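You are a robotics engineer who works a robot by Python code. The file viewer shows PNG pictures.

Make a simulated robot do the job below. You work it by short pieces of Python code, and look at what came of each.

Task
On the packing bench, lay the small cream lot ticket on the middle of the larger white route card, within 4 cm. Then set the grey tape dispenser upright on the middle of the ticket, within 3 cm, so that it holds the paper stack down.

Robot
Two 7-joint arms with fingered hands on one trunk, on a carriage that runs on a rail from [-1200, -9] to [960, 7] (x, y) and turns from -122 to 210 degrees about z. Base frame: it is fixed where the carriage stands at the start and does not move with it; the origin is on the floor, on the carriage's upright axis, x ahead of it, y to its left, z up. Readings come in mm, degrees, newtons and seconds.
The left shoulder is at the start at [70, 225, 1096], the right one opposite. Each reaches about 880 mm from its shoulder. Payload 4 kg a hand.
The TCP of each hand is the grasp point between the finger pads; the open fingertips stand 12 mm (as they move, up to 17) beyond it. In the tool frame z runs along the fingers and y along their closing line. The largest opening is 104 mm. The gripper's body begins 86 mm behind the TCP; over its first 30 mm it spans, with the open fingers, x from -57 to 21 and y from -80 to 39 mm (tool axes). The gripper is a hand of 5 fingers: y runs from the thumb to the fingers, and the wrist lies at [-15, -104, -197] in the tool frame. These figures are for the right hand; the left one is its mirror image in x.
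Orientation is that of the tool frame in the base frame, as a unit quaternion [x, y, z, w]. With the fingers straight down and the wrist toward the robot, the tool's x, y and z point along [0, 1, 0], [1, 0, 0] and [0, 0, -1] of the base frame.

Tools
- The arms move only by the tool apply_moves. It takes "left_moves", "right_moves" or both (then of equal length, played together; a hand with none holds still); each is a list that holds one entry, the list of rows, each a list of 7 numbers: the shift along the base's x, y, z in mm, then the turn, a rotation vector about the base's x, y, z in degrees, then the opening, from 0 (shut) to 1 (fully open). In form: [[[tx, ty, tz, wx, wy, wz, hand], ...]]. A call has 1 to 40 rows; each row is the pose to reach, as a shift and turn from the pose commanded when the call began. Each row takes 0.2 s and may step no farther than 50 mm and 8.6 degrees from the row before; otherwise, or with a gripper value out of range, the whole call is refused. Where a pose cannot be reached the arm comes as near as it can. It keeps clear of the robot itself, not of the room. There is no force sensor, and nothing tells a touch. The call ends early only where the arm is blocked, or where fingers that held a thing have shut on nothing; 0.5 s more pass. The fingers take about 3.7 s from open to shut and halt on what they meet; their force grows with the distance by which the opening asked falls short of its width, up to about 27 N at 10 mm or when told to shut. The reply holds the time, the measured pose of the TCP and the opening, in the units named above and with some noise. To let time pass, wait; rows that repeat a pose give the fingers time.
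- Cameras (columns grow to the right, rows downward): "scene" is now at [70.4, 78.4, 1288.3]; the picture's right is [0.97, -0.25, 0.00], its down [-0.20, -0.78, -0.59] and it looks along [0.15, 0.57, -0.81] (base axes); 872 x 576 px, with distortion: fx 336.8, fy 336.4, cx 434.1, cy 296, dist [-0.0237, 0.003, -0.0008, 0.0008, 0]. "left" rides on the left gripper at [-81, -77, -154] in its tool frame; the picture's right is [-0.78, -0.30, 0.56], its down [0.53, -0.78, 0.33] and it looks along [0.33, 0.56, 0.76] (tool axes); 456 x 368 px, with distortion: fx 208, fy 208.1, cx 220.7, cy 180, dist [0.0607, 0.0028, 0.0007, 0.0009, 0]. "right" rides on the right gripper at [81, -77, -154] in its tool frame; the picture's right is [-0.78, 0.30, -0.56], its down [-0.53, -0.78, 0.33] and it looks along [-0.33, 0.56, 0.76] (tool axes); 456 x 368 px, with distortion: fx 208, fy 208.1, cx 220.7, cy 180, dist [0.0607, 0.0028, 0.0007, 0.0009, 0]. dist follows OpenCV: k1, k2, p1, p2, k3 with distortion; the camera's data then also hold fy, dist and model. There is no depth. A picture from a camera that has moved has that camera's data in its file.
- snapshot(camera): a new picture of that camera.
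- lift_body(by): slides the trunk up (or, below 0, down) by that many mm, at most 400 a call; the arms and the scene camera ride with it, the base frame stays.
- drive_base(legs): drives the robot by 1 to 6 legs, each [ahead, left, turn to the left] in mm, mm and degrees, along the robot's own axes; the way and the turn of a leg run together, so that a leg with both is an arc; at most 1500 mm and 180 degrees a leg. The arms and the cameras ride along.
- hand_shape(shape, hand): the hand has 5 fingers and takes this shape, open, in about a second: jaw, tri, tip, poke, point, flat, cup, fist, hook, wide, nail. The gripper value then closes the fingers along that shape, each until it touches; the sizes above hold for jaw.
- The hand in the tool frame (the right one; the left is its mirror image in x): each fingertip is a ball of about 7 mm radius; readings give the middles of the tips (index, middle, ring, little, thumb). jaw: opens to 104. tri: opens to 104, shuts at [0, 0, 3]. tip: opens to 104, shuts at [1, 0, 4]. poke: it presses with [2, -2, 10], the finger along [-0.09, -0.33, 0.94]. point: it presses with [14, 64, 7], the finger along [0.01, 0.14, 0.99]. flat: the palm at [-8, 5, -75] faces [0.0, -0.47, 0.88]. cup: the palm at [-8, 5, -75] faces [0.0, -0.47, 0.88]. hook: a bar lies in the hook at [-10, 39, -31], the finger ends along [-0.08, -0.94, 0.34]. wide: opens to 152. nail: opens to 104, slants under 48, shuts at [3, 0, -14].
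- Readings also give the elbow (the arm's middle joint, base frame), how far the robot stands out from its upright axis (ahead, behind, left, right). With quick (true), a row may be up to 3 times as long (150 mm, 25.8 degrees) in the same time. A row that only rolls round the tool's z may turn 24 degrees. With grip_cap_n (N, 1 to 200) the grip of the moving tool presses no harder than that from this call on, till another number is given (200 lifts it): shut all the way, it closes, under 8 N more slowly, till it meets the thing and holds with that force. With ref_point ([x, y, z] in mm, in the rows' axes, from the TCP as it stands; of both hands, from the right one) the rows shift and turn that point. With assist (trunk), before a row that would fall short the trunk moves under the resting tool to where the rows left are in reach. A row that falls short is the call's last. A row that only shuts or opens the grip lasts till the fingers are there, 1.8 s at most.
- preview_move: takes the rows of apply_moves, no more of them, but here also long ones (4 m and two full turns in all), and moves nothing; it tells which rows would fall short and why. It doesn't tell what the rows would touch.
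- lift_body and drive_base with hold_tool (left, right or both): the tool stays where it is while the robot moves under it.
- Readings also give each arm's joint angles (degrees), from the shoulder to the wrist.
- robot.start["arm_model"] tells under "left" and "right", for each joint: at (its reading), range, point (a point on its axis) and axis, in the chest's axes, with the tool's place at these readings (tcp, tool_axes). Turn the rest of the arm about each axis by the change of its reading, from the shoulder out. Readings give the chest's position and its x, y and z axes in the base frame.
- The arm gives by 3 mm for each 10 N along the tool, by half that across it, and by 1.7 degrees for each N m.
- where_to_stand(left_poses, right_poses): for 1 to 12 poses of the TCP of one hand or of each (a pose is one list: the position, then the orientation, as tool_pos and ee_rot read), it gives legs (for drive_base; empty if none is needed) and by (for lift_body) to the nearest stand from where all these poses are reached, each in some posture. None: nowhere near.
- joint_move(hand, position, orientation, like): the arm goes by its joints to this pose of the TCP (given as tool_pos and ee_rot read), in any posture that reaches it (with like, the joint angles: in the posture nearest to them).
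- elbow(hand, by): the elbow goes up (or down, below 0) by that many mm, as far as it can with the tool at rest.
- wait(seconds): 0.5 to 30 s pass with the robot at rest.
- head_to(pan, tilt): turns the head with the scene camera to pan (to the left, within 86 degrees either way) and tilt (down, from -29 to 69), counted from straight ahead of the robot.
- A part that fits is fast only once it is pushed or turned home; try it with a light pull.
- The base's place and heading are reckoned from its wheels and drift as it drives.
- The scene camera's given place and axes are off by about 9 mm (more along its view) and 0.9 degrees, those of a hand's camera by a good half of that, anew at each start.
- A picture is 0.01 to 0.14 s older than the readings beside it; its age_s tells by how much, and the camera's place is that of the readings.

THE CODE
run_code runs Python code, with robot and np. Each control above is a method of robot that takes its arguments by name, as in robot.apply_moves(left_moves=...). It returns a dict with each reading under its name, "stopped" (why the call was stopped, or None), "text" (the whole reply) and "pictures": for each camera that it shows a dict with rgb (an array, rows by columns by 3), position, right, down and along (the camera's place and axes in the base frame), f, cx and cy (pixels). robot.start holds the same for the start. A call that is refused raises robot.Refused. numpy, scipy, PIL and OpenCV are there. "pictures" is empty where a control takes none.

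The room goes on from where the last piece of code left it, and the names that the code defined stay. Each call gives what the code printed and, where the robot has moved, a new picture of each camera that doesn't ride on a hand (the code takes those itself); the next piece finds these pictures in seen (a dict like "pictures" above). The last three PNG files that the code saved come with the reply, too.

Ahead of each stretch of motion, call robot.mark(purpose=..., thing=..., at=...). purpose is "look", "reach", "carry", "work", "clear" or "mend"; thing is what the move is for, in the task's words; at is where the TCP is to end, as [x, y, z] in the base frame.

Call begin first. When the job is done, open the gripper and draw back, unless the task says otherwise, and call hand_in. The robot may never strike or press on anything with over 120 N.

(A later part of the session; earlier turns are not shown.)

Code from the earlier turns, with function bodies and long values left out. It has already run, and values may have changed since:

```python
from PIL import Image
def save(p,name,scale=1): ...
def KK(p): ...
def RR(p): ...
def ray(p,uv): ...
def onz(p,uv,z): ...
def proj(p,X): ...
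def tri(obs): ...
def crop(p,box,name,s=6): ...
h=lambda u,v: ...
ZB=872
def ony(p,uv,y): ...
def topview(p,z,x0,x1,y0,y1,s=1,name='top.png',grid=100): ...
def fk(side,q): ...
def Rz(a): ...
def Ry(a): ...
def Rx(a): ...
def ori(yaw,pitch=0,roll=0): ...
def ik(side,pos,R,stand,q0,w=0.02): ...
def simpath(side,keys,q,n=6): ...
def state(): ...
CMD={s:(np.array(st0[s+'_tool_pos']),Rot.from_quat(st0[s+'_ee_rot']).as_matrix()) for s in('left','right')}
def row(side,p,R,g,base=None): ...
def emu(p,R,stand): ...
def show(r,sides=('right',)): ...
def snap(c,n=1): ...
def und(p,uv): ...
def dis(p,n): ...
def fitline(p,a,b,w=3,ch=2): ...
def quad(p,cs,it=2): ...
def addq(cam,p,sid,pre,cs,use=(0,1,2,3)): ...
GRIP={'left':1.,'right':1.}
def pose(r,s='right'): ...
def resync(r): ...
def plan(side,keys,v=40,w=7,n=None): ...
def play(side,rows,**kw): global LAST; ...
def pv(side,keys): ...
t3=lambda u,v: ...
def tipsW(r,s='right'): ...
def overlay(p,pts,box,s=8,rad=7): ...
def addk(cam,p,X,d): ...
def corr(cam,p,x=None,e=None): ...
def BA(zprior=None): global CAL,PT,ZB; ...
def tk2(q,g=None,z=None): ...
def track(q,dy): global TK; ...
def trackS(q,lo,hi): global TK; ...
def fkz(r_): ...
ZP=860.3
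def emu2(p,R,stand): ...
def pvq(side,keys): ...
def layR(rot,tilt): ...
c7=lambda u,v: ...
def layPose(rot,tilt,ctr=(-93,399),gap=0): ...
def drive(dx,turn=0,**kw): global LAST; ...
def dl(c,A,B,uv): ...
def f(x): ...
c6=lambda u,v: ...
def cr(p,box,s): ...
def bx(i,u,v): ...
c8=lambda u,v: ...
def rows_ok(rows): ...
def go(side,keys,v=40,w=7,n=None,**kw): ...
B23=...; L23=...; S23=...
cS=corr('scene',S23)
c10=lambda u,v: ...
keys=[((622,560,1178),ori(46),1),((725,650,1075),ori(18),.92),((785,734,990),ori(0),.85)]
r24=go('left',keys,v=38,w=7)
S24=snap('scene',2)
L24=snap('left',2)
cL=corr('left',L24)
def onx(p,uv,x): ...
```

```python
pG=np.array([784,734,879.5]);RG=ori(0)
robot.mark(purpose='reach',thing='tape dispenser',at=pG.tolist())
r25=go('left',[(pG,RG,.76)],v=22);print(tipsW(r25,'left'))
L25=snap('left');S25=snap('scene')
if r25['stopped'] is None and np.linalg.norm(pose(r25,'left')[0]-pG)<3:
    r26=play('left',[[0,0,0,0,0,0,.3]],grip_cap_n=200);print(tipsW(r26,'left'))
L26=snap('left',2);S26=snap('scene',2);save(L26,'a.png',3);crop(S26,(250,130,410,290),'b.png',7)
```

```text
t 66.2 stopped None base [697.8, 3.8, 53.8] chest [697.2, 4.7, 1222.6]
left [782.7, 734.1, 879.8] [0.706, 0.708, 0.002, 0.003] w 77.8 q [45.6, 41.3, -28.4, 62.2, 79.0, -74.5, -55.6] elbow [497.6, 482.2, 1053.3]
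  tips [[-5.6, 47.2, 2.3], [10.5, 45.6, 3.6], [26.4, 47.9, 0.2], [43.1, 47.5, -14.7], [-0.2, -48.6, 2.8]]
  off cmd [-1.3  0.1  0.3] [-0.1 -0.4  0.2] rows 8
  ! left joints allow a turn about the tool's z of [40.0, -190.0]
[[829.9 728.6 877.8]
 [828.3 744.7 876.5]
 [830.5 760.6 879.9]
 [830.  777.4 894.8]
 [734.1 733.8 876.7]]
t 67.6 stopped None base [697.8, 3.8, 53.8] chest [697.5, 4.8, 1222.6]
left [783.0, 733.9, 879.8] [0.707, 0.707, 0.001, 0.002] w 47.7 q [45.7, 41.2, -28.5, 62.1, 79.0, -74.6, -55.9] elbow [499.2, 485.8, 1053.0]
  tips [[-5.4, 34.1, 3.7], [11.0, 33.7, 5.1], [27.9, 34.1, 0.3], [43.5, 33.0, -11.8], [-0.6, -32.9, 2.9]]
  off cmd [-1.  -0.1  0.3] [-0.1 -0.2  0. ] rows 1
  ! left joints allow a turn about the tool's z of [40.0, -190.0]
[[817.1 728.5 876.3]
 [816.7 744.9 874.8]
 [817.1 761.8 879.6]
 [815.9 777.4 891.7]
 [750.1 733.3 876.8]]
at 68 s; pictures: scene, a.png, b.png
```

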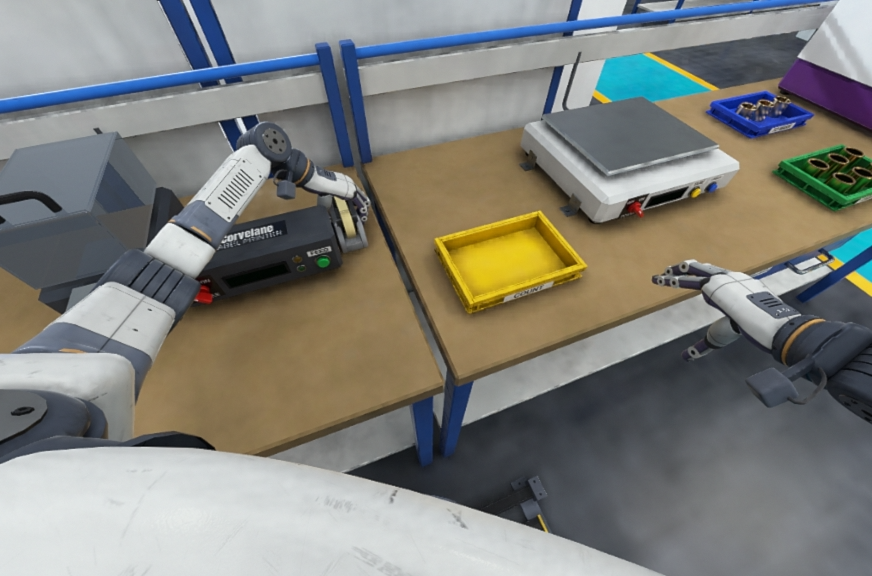

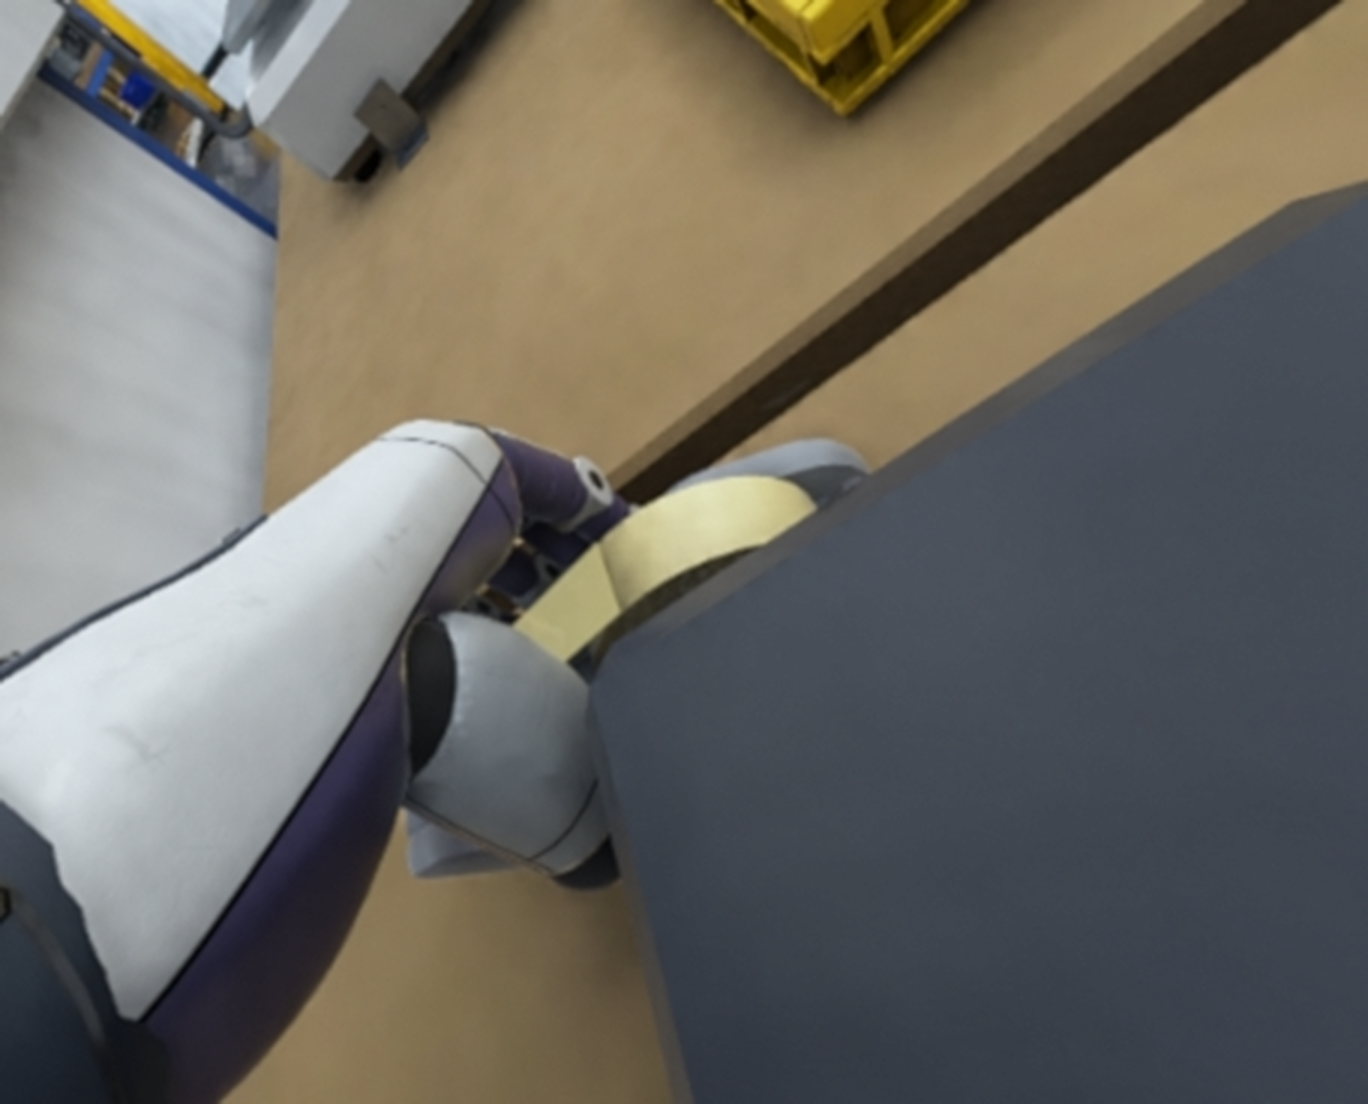

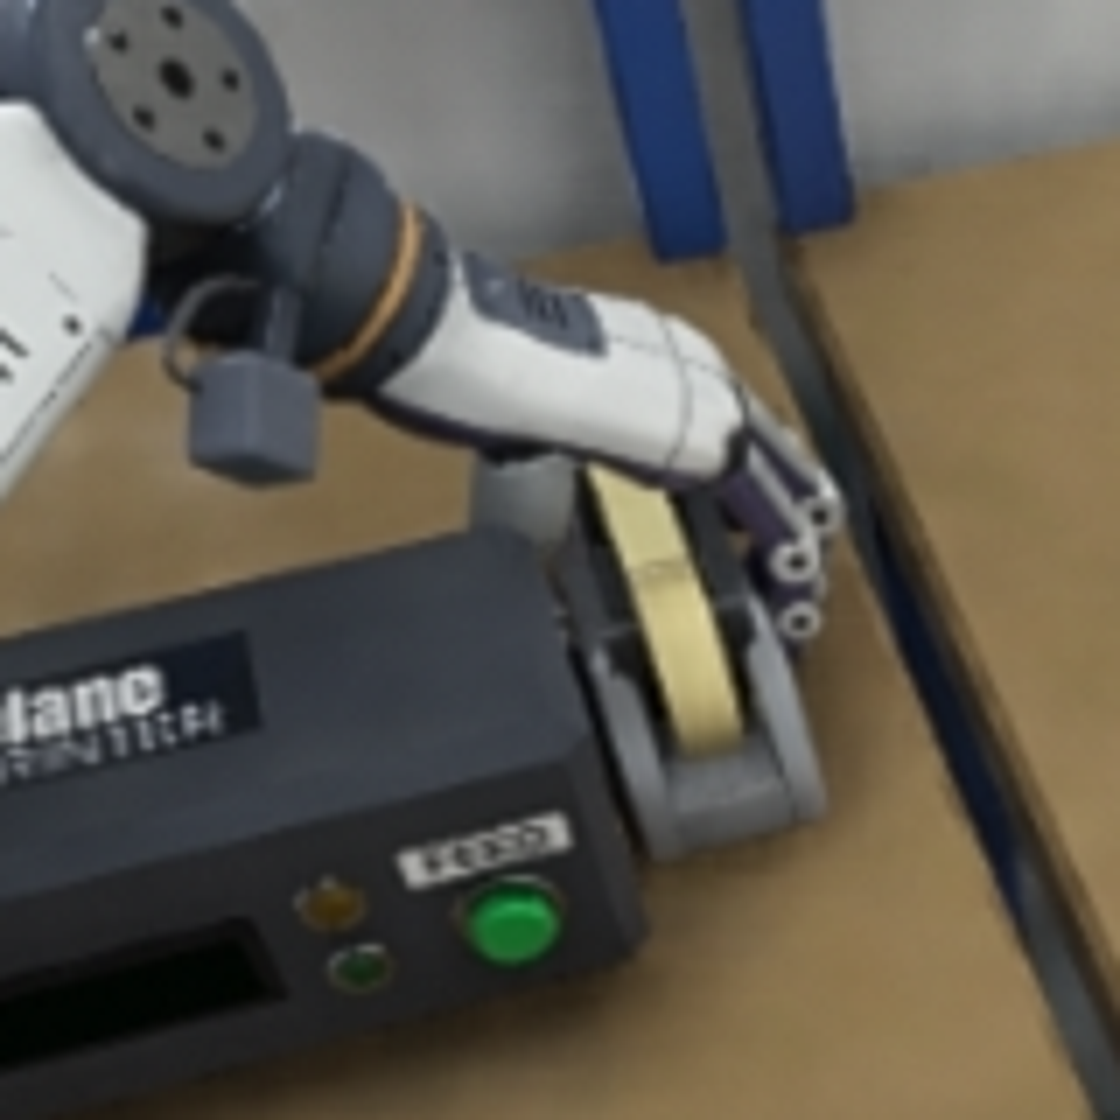

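```python
robot.mark(purpose='carry',thing='tape dispenser',at=[-86,413,881])
r27=go('left',[(pG+[10,0,28],RG,.3)],n=5);print(tipsW(r27,'left'))
L27=snap('left');S27=snap('scene');save(L27,'a.png',3);crop(S27,(250,130,410,290),'b.png',7)
```

```text
t 69.8 stopped None base [697.8, 3.8, 53.8] chest [697.0, 6.7, 1223.2]
left [792.3, 734.6, 908.3] [0.706, 0.708, 0.001, 0.003] w 46.2 q [48.0, 41.3, -28.6, 64.3, 78.3, -76.8, -52.3] elbow [504.5, 487.5, 1059.1]
  tips [[-5.4, 34.1, 3.7], [12.4, 33.0, 3.2], [26.9, 33.8, 0.1], [42.5, 32.2, -12.2], [-0.6, -32.9, 2.9]]
  off cmd [-1.7  0.6  0.8] [-0.2 -0.3  0.2] rows 5
  ! left joints allow a turn about the tool's z of [40.0, -190.0]
[[826.4 729.3 904.8]
 [825.3 747.1 905.3]
 [826.  761.6 908.3]
 [824.3 777.2 920.6]
 [759.4 733.9 905.2]]
at 70 s; pictures: scene, a.png, b.png
```

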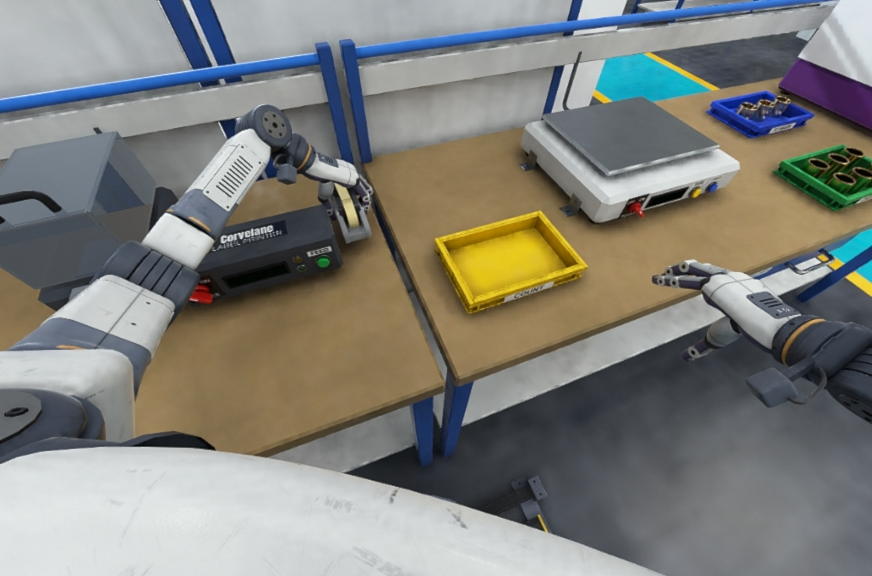

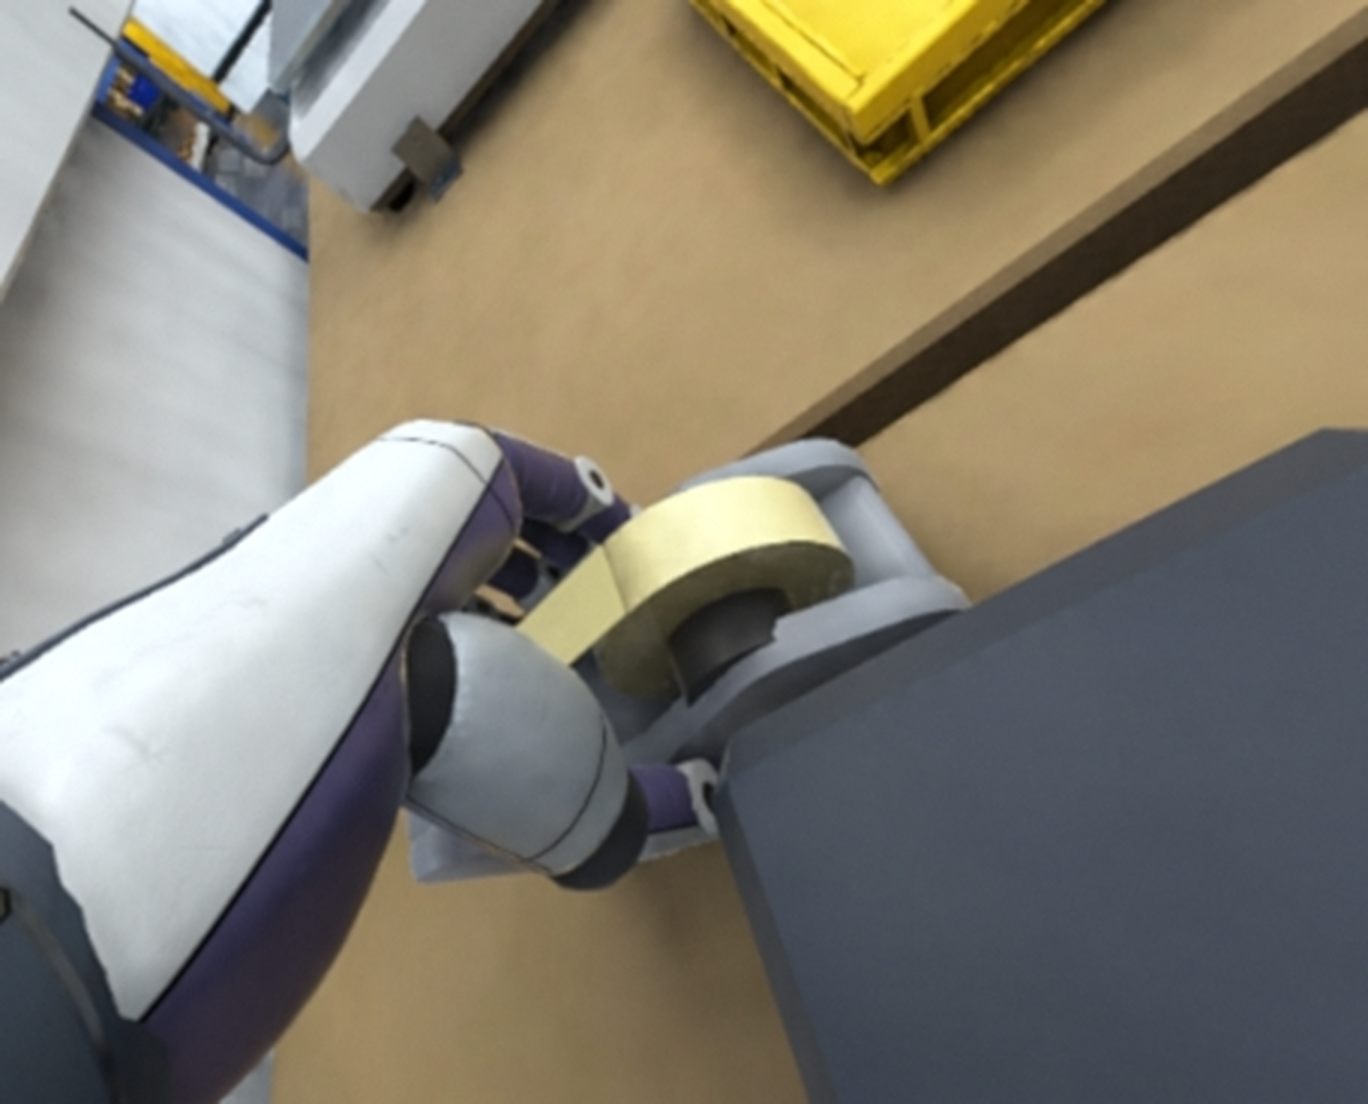

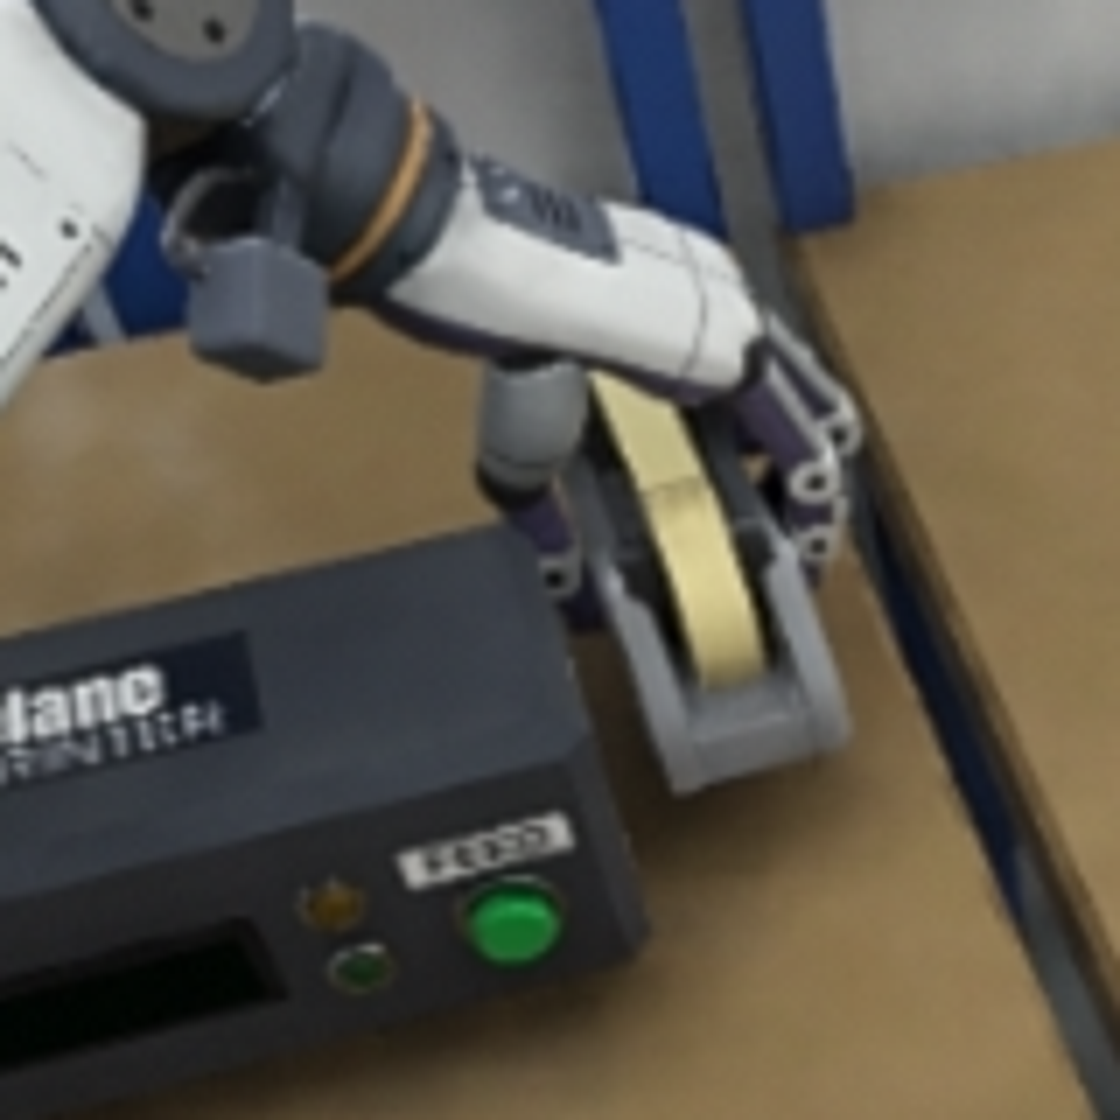

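```python
CUR=(697.8,53.8,1221.5);st2=(280,88,1221.5)
keys=[((806,728,1000),ori(2),.3),((808,640,1035),ori(18),.3),((785,485,1030),ori(45),.3)]
k2=[(*emu2(p,ori(y),st2),.3) for p,y in [((0,420,980),92),((-86,413,915),103),((-86,413,880),103),((-86,413,1010),103)]]
t=pvq('left',keys+k2);print(t)
if t.startswith('every'):
    r28=go('left',keys,v=32,w=6)
    if r28['stopped'] is None and r28['left_gripper_width']>40:
        r29=drive(280-697.8,88-53.8)
        S29=snap('scene',3);L29=snap('left');save(S29,'a.png',2);save(L29,'b.png',3)
```

```text
every row is in reach
t 72.8 stopped None base [697.8, 3.8, 53.8] chest [697.1, 6.3, 1223.3]
left [784.5, 484.0, 1030.4] [0.383, 0.924, 0.0, 0.003] w 45.3 q [38.0, 53.6, -29.0, 139.3, 50.1, -97.3, 48.2] elbow [425.1, 468.1, 1066.1]
  tips [[-5.7, 33.5, 3.6], [11.2, 32.9, 4.1], [26.9, 33.8, 0.1], [42.8, 33.0, -12.4], [1.8, -33.4, 3.1]]
  off cmd [-0.5 -1.   0.4] [-0.1 -0.3 -0. ] rows 13
  ! left joints allow a turn about the tool's z of [230.0, -100.0]
t 76.1 stopped None base [277.7, 2.0, 88.1] chest [278.6, 2.6, 1221.5]
left [81.1, 448.5, 1030.8] [0.092, 0.996, 0.001, 0.001] w 45.2 q [38.3, 53.5, -29.1, 139.3, 50.0, -97.8, 48.4] elbow [-209.3, 231.5, 1068.6]
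  tips [[-5.7, 33.5, 3.6], [11.2, 32.9, 4.1], [26.9, 33.8, 0.1], [42.5, 31.3, -11.8], [0.6, -33.9, 2.8]]
right [558.1, 472.7, 989.4] [-0.219, 0.956, 0.188, -0.046] w 98.3 q [25.2, 86.4, -42.7, 131.3, -139.8, 25.3, -138.0] elbow [843.7, 82.7, 1197.7]
  tips [[6.5, 58.4, 3.0], [-10.3, 59.0, 4.1], [-28.2, 59.9, -0.4], [-42.9, 57.1, -19.4], [-0.2, -59.3, 1.7]]
at 76 s; pictures: scene, a.png, b.png
```

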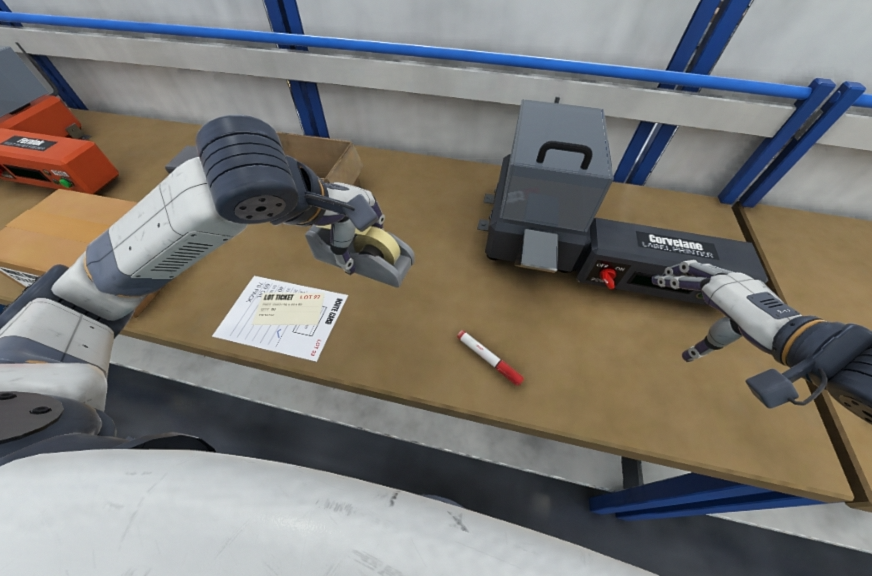

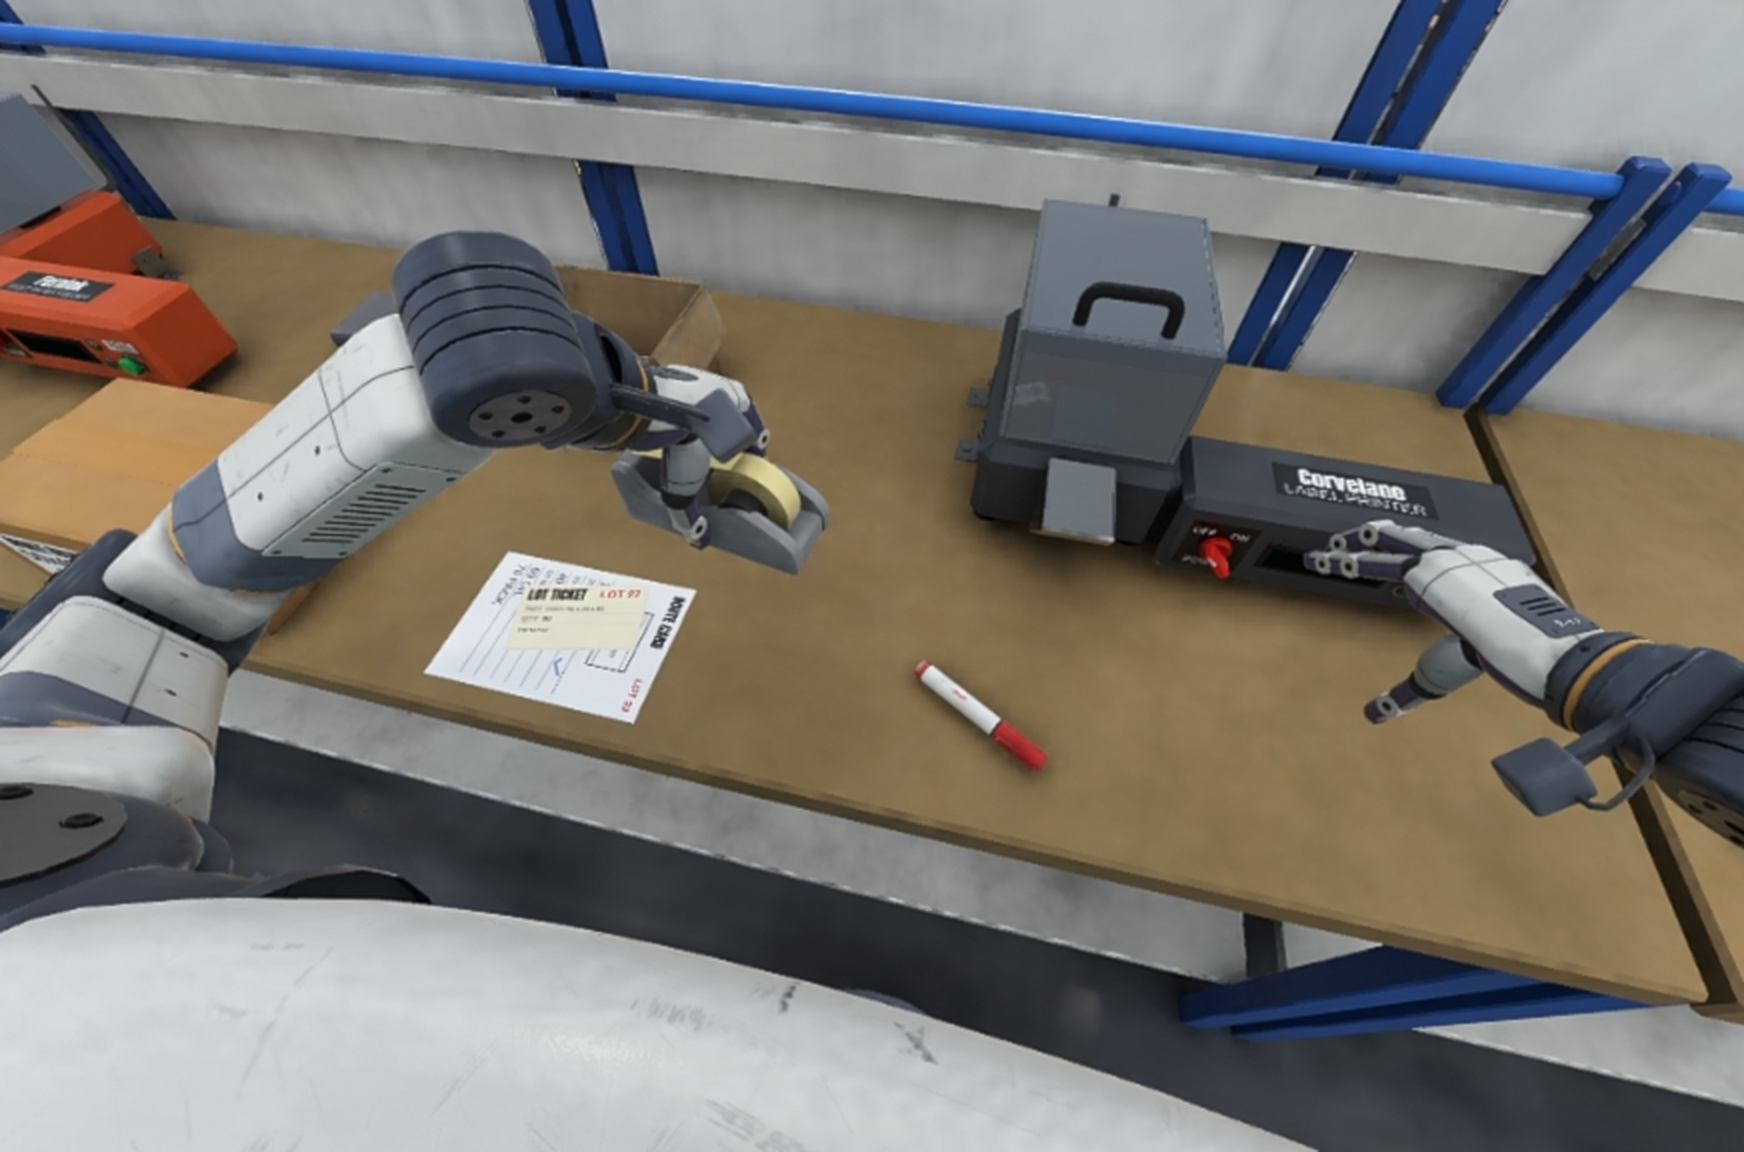

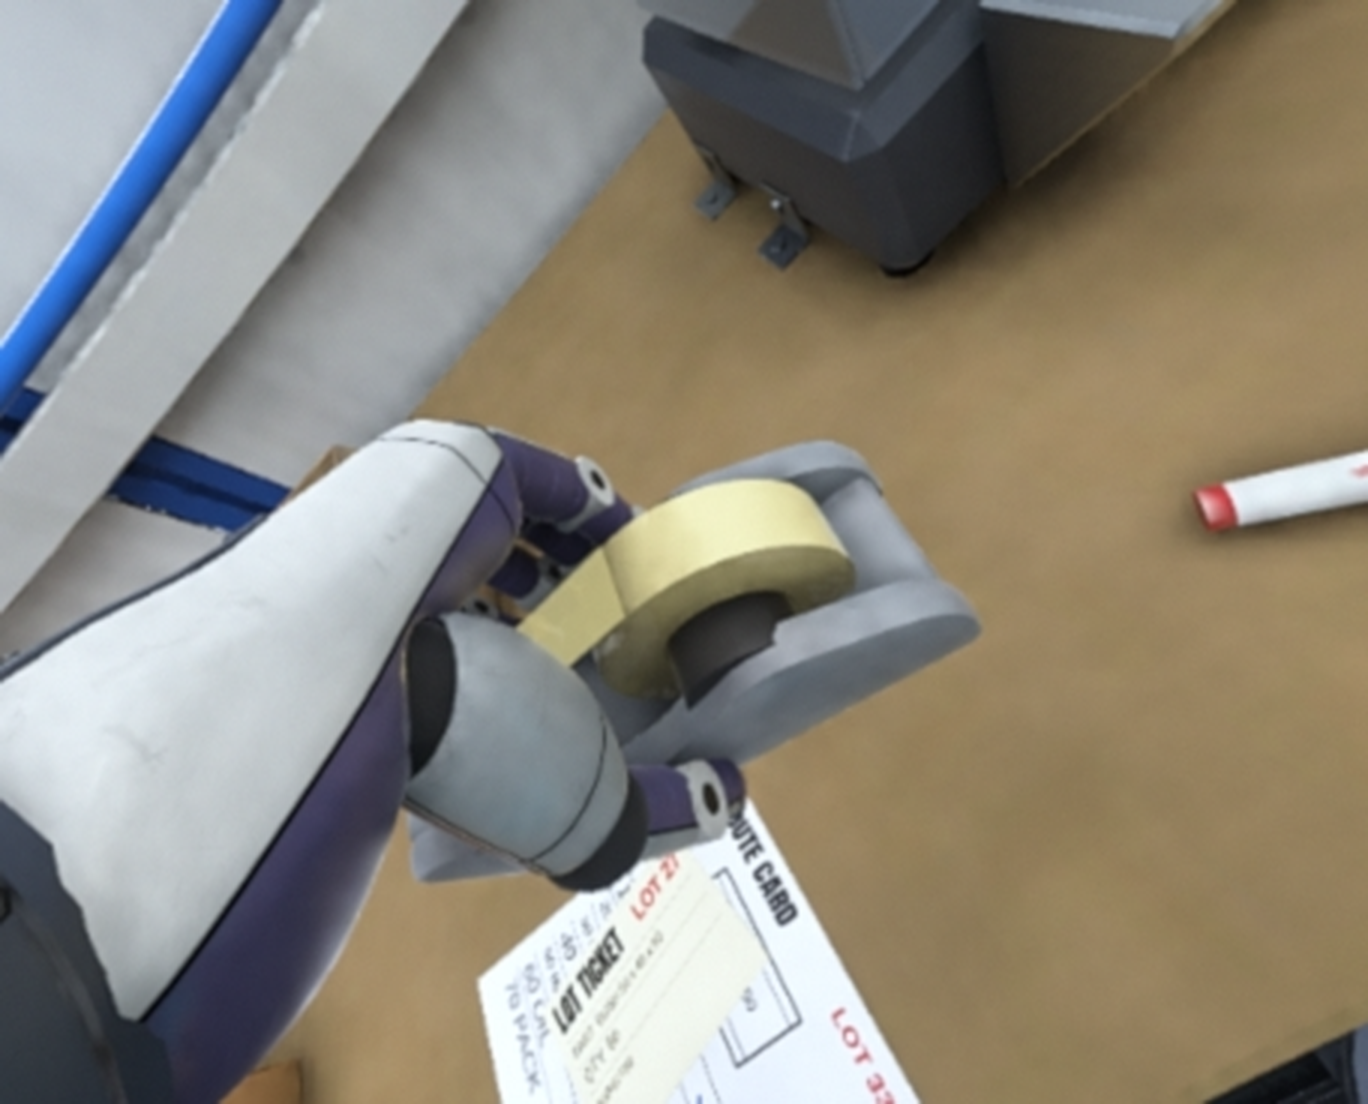

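```python
cS=corr('scene',S29);cL=corr('left',L29)
def chroma(p):
    q=dict(p);a=p['rgb'].astype(float);c=np.clip(128+3*(a[...,0]-a[...,2]),0,255);q['rgb']=np.dstack([c]*3);return q
tq=quad(chroma(S29),[h(525,584),h(650,585),h(636,651),h(503,648)]);TW=np.array([onz(cS,u,ZB+.5) for u in tq]);print(TW,TW.mean(0))
cq=quad(S29,[h(508,551),h(697,590),h(634,724),h(424,672)]);CW=np.array([onz(cS,u,ZB) for u in cq]);print(CW,CW.mean(0))
d=(TW[1]-TW[0])+(TW[2]-TW[3]);ang=np.degrees(np.arctan2(d[1],d[0]));print(ang,np.linalg.norm((TW.mean(0)-CW.mean(0))[:2]))
print('hand cam',onz(cL,t3(477,977),ZP),onz(cL,t3(768,958),ZP+1))
pH,RH=pose(r29,'left');zb=pH[2]-19.3
for u in [(797,574),(628,517)]: print('disp bottom corner in tool',RH.T@(onz(cS,h(*u),zb)-pH))
_=topview(cS,ZB,-240,60,290,510,4,'a.png',50)
```

```text
[[-156.6  439.7  862.2]
 [ -33.2  463.6  862.2]
 [ -16.1  394.6  862.2]
 [-137.8  363.7  862.2]] [-85.9 415.4 862.2]
[[-197.7  472.7  861.7]
 [  13.4  473.2  861.7]
 [  13.4  324.9  861.7]
 [-196.7  324.3  861.7]] [-91.9 398.8 861.7]
12.60368373121908 17.665701321842835
hand cam [-198.   471.9  860.3] [-17.8 393.1 861.3]
disp bottom corner in tool [-74.8 -24.1  19.4]
disp bottom corner in tool [ 72.6 -29.4  19.1]
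at 76 s; pictures: a.png
```

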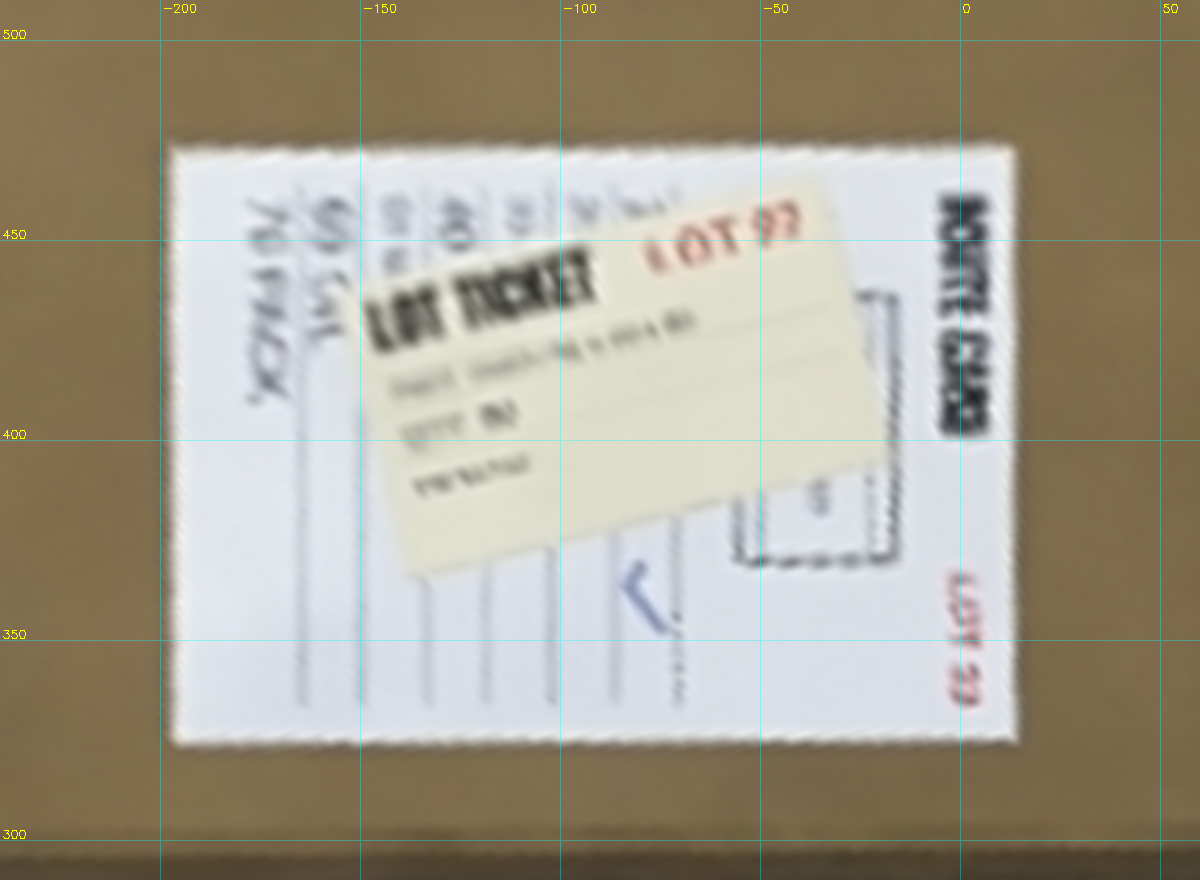

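```python
pP=np.array([-86.5,414,880.]);RP=ori(104);print(CMD['left'][0])
keys=[((-40,422,965),ori(98),.3),(pP+[0,0,14],RP,.3)]
assert pv('left',keys+[(pP,RP,.3)])
robot.mark(purpose='carry',thing='tape dispenser',at=pP.tolist())
rows=plan('left',keys,v=30,w=6)+[row('left',pP+[0,0,z],RP,.3) for z in (8.5,4.5,1.5,0)];assert rows_ok(rows)
r30=play('left',rows)
S30=snap('scene',2);L30=snap('left');save(L30,'a.png',3);crop(S30,(190,220,390,380),'b.png',6)
```

```text
[  78.6  448.7 1030. ]
every row is in reach
left fingertips at the last pose, as now bent (base frame): [[-88.0, 446.0, 876.0], [-104.0, 442.0, 876.0], [-120.0, 438.0, 880.0], [-135.0, 433.0, 892.0], [-77.0, 380.0, 877.0]]
t 79.3 stopped None base [277.7, 2.0, 88.1] chest [278.1, 2.3, 1219.8]
left [-83.2, 413.3, 879.9] [-0.122, 0.993, -0.001, 0.001] w 45.2 q [-8.9, 91.3, -24.0, 133.4, 26.0, -55.3, 85.0] elbow [-287.4, 111.2, 1218.8]
  tips [[-5.7, 33.5, 3.6], [11.2, 32.9, 4.1], [26.9, 33.8, 0.1], [43.1, 31.6, -12.6], [0.6, -33.9, 2.8]]
  off cmd [ 3.3 -0.7 -0.1] [-0.1 -0.1  0. ] rows 14
  ! left joints allow a turn about the tool's z of [340.0, -100.0]
at 79 s; pictures: scene, a.png, b.png
```

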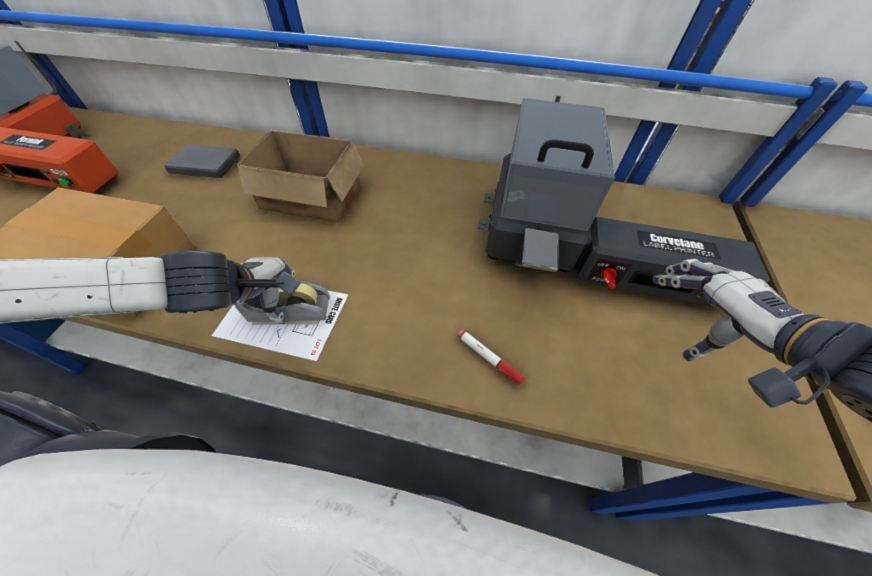

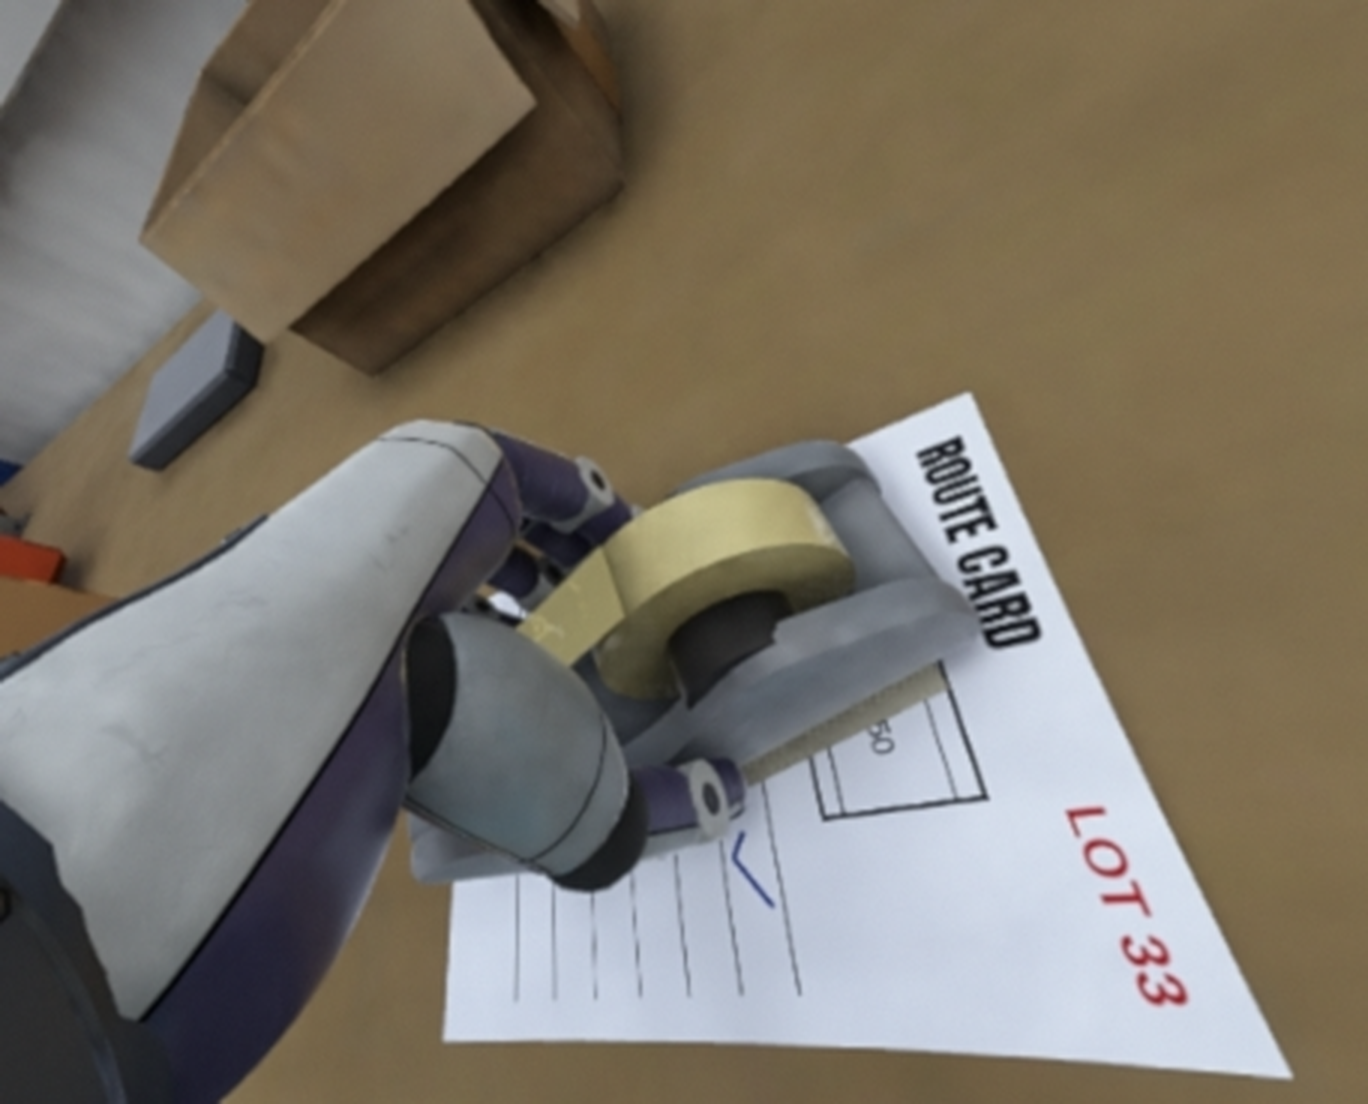

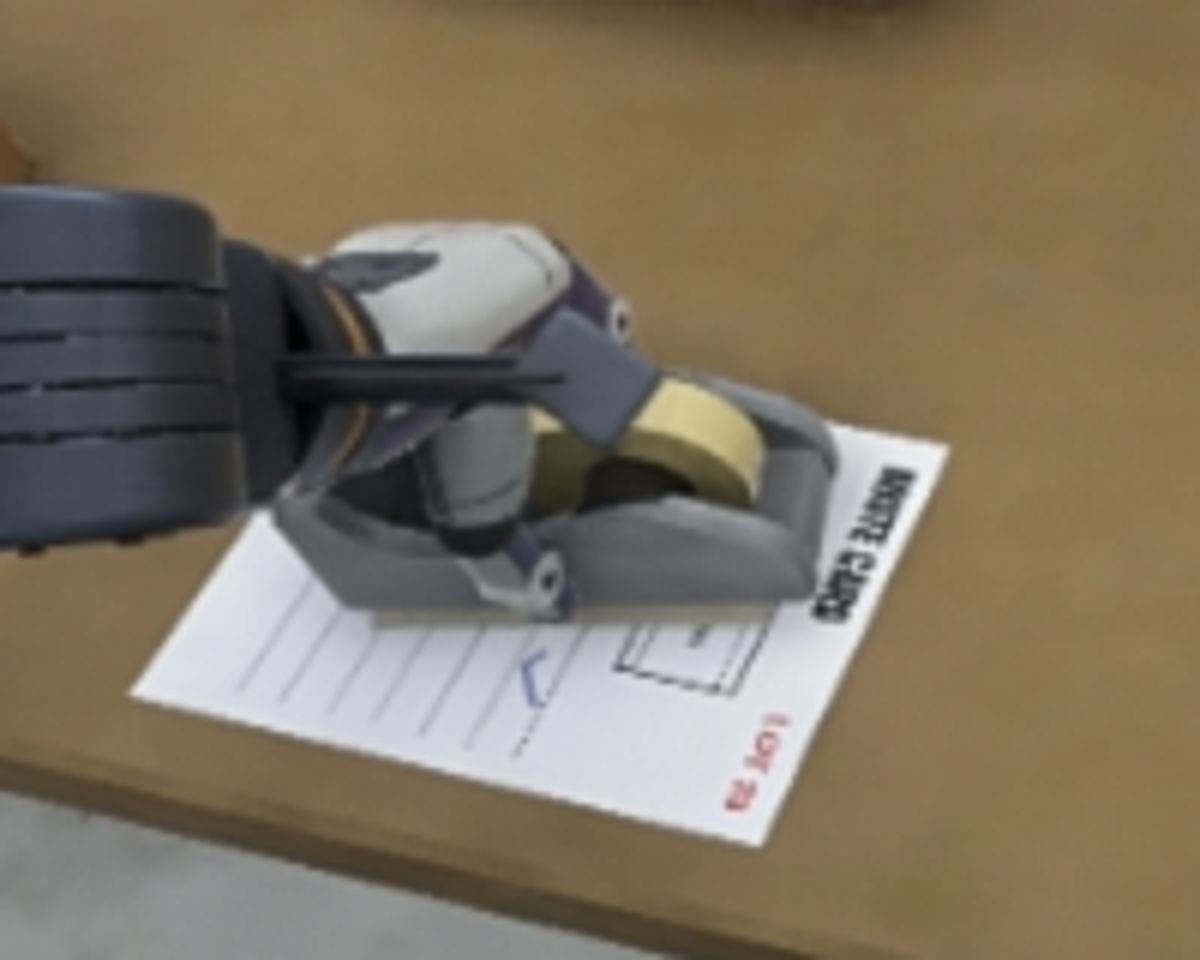

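```python
keys=[(pP+[0,0,100],RP,1),(pP+[-35,5,165],RP,1)]
assert pv('left',keys)
robot.mark(purpose='clear',thing='tape dispenser',at=keys[-1][0].tolist())
g0=GRIP['left'];GRIP['left']=.78
rows=[[0,0,0,0,0,0,.78]]+plan('left',keys,v=28);assert rows_ok(rows)
r31=play('left',rows)
S31=snap('scene',3);L31=snap('left',2);save(L31,'a.png',3);crop(S31,(190,220,390,380),'b.png',6);save(S31,'c.png',2)
```

```text
every row is in reach
left fingertips at the last pose, as now bent (base frame): [[-123.0, 451.0, 1041.0], [-139.0, 447.0, 1041.0], [-155.0, 443.0, 1045.0], [-170.0, 438.0, 1058.0], [-112.0, 385.0, 1042.0]]
t 83.1 stopped None base [277.7, 2.0, 88.1] chest [278.2, 2.6, 1221.5]
left [-120.7, 417.0, 1044.5] [-0.127, 0.992, 0.0, -0.001] w 97.6 q [8.4, 129.1, -27.3, 135.8, 62.4, -33.4, 79.0] elbow [-213.0, 75.2, 1432.0]
  tips [[-6.1, 54.3, 4.1], [10.9, 58.6, 3.9], [27.0, 60.6, 0.0], [42.7, 56.6, -18.7], [-0.3, -59.6, 2.4]]
  off cmd [ 0.8 -2.  -0.5] [-0.   0.1  0.6] rows 10
  ! left joints allow a turn about the tool's z of [20.0, -130.0]
at 83 s; pictures: scene, a.png, b.png, c.png
```

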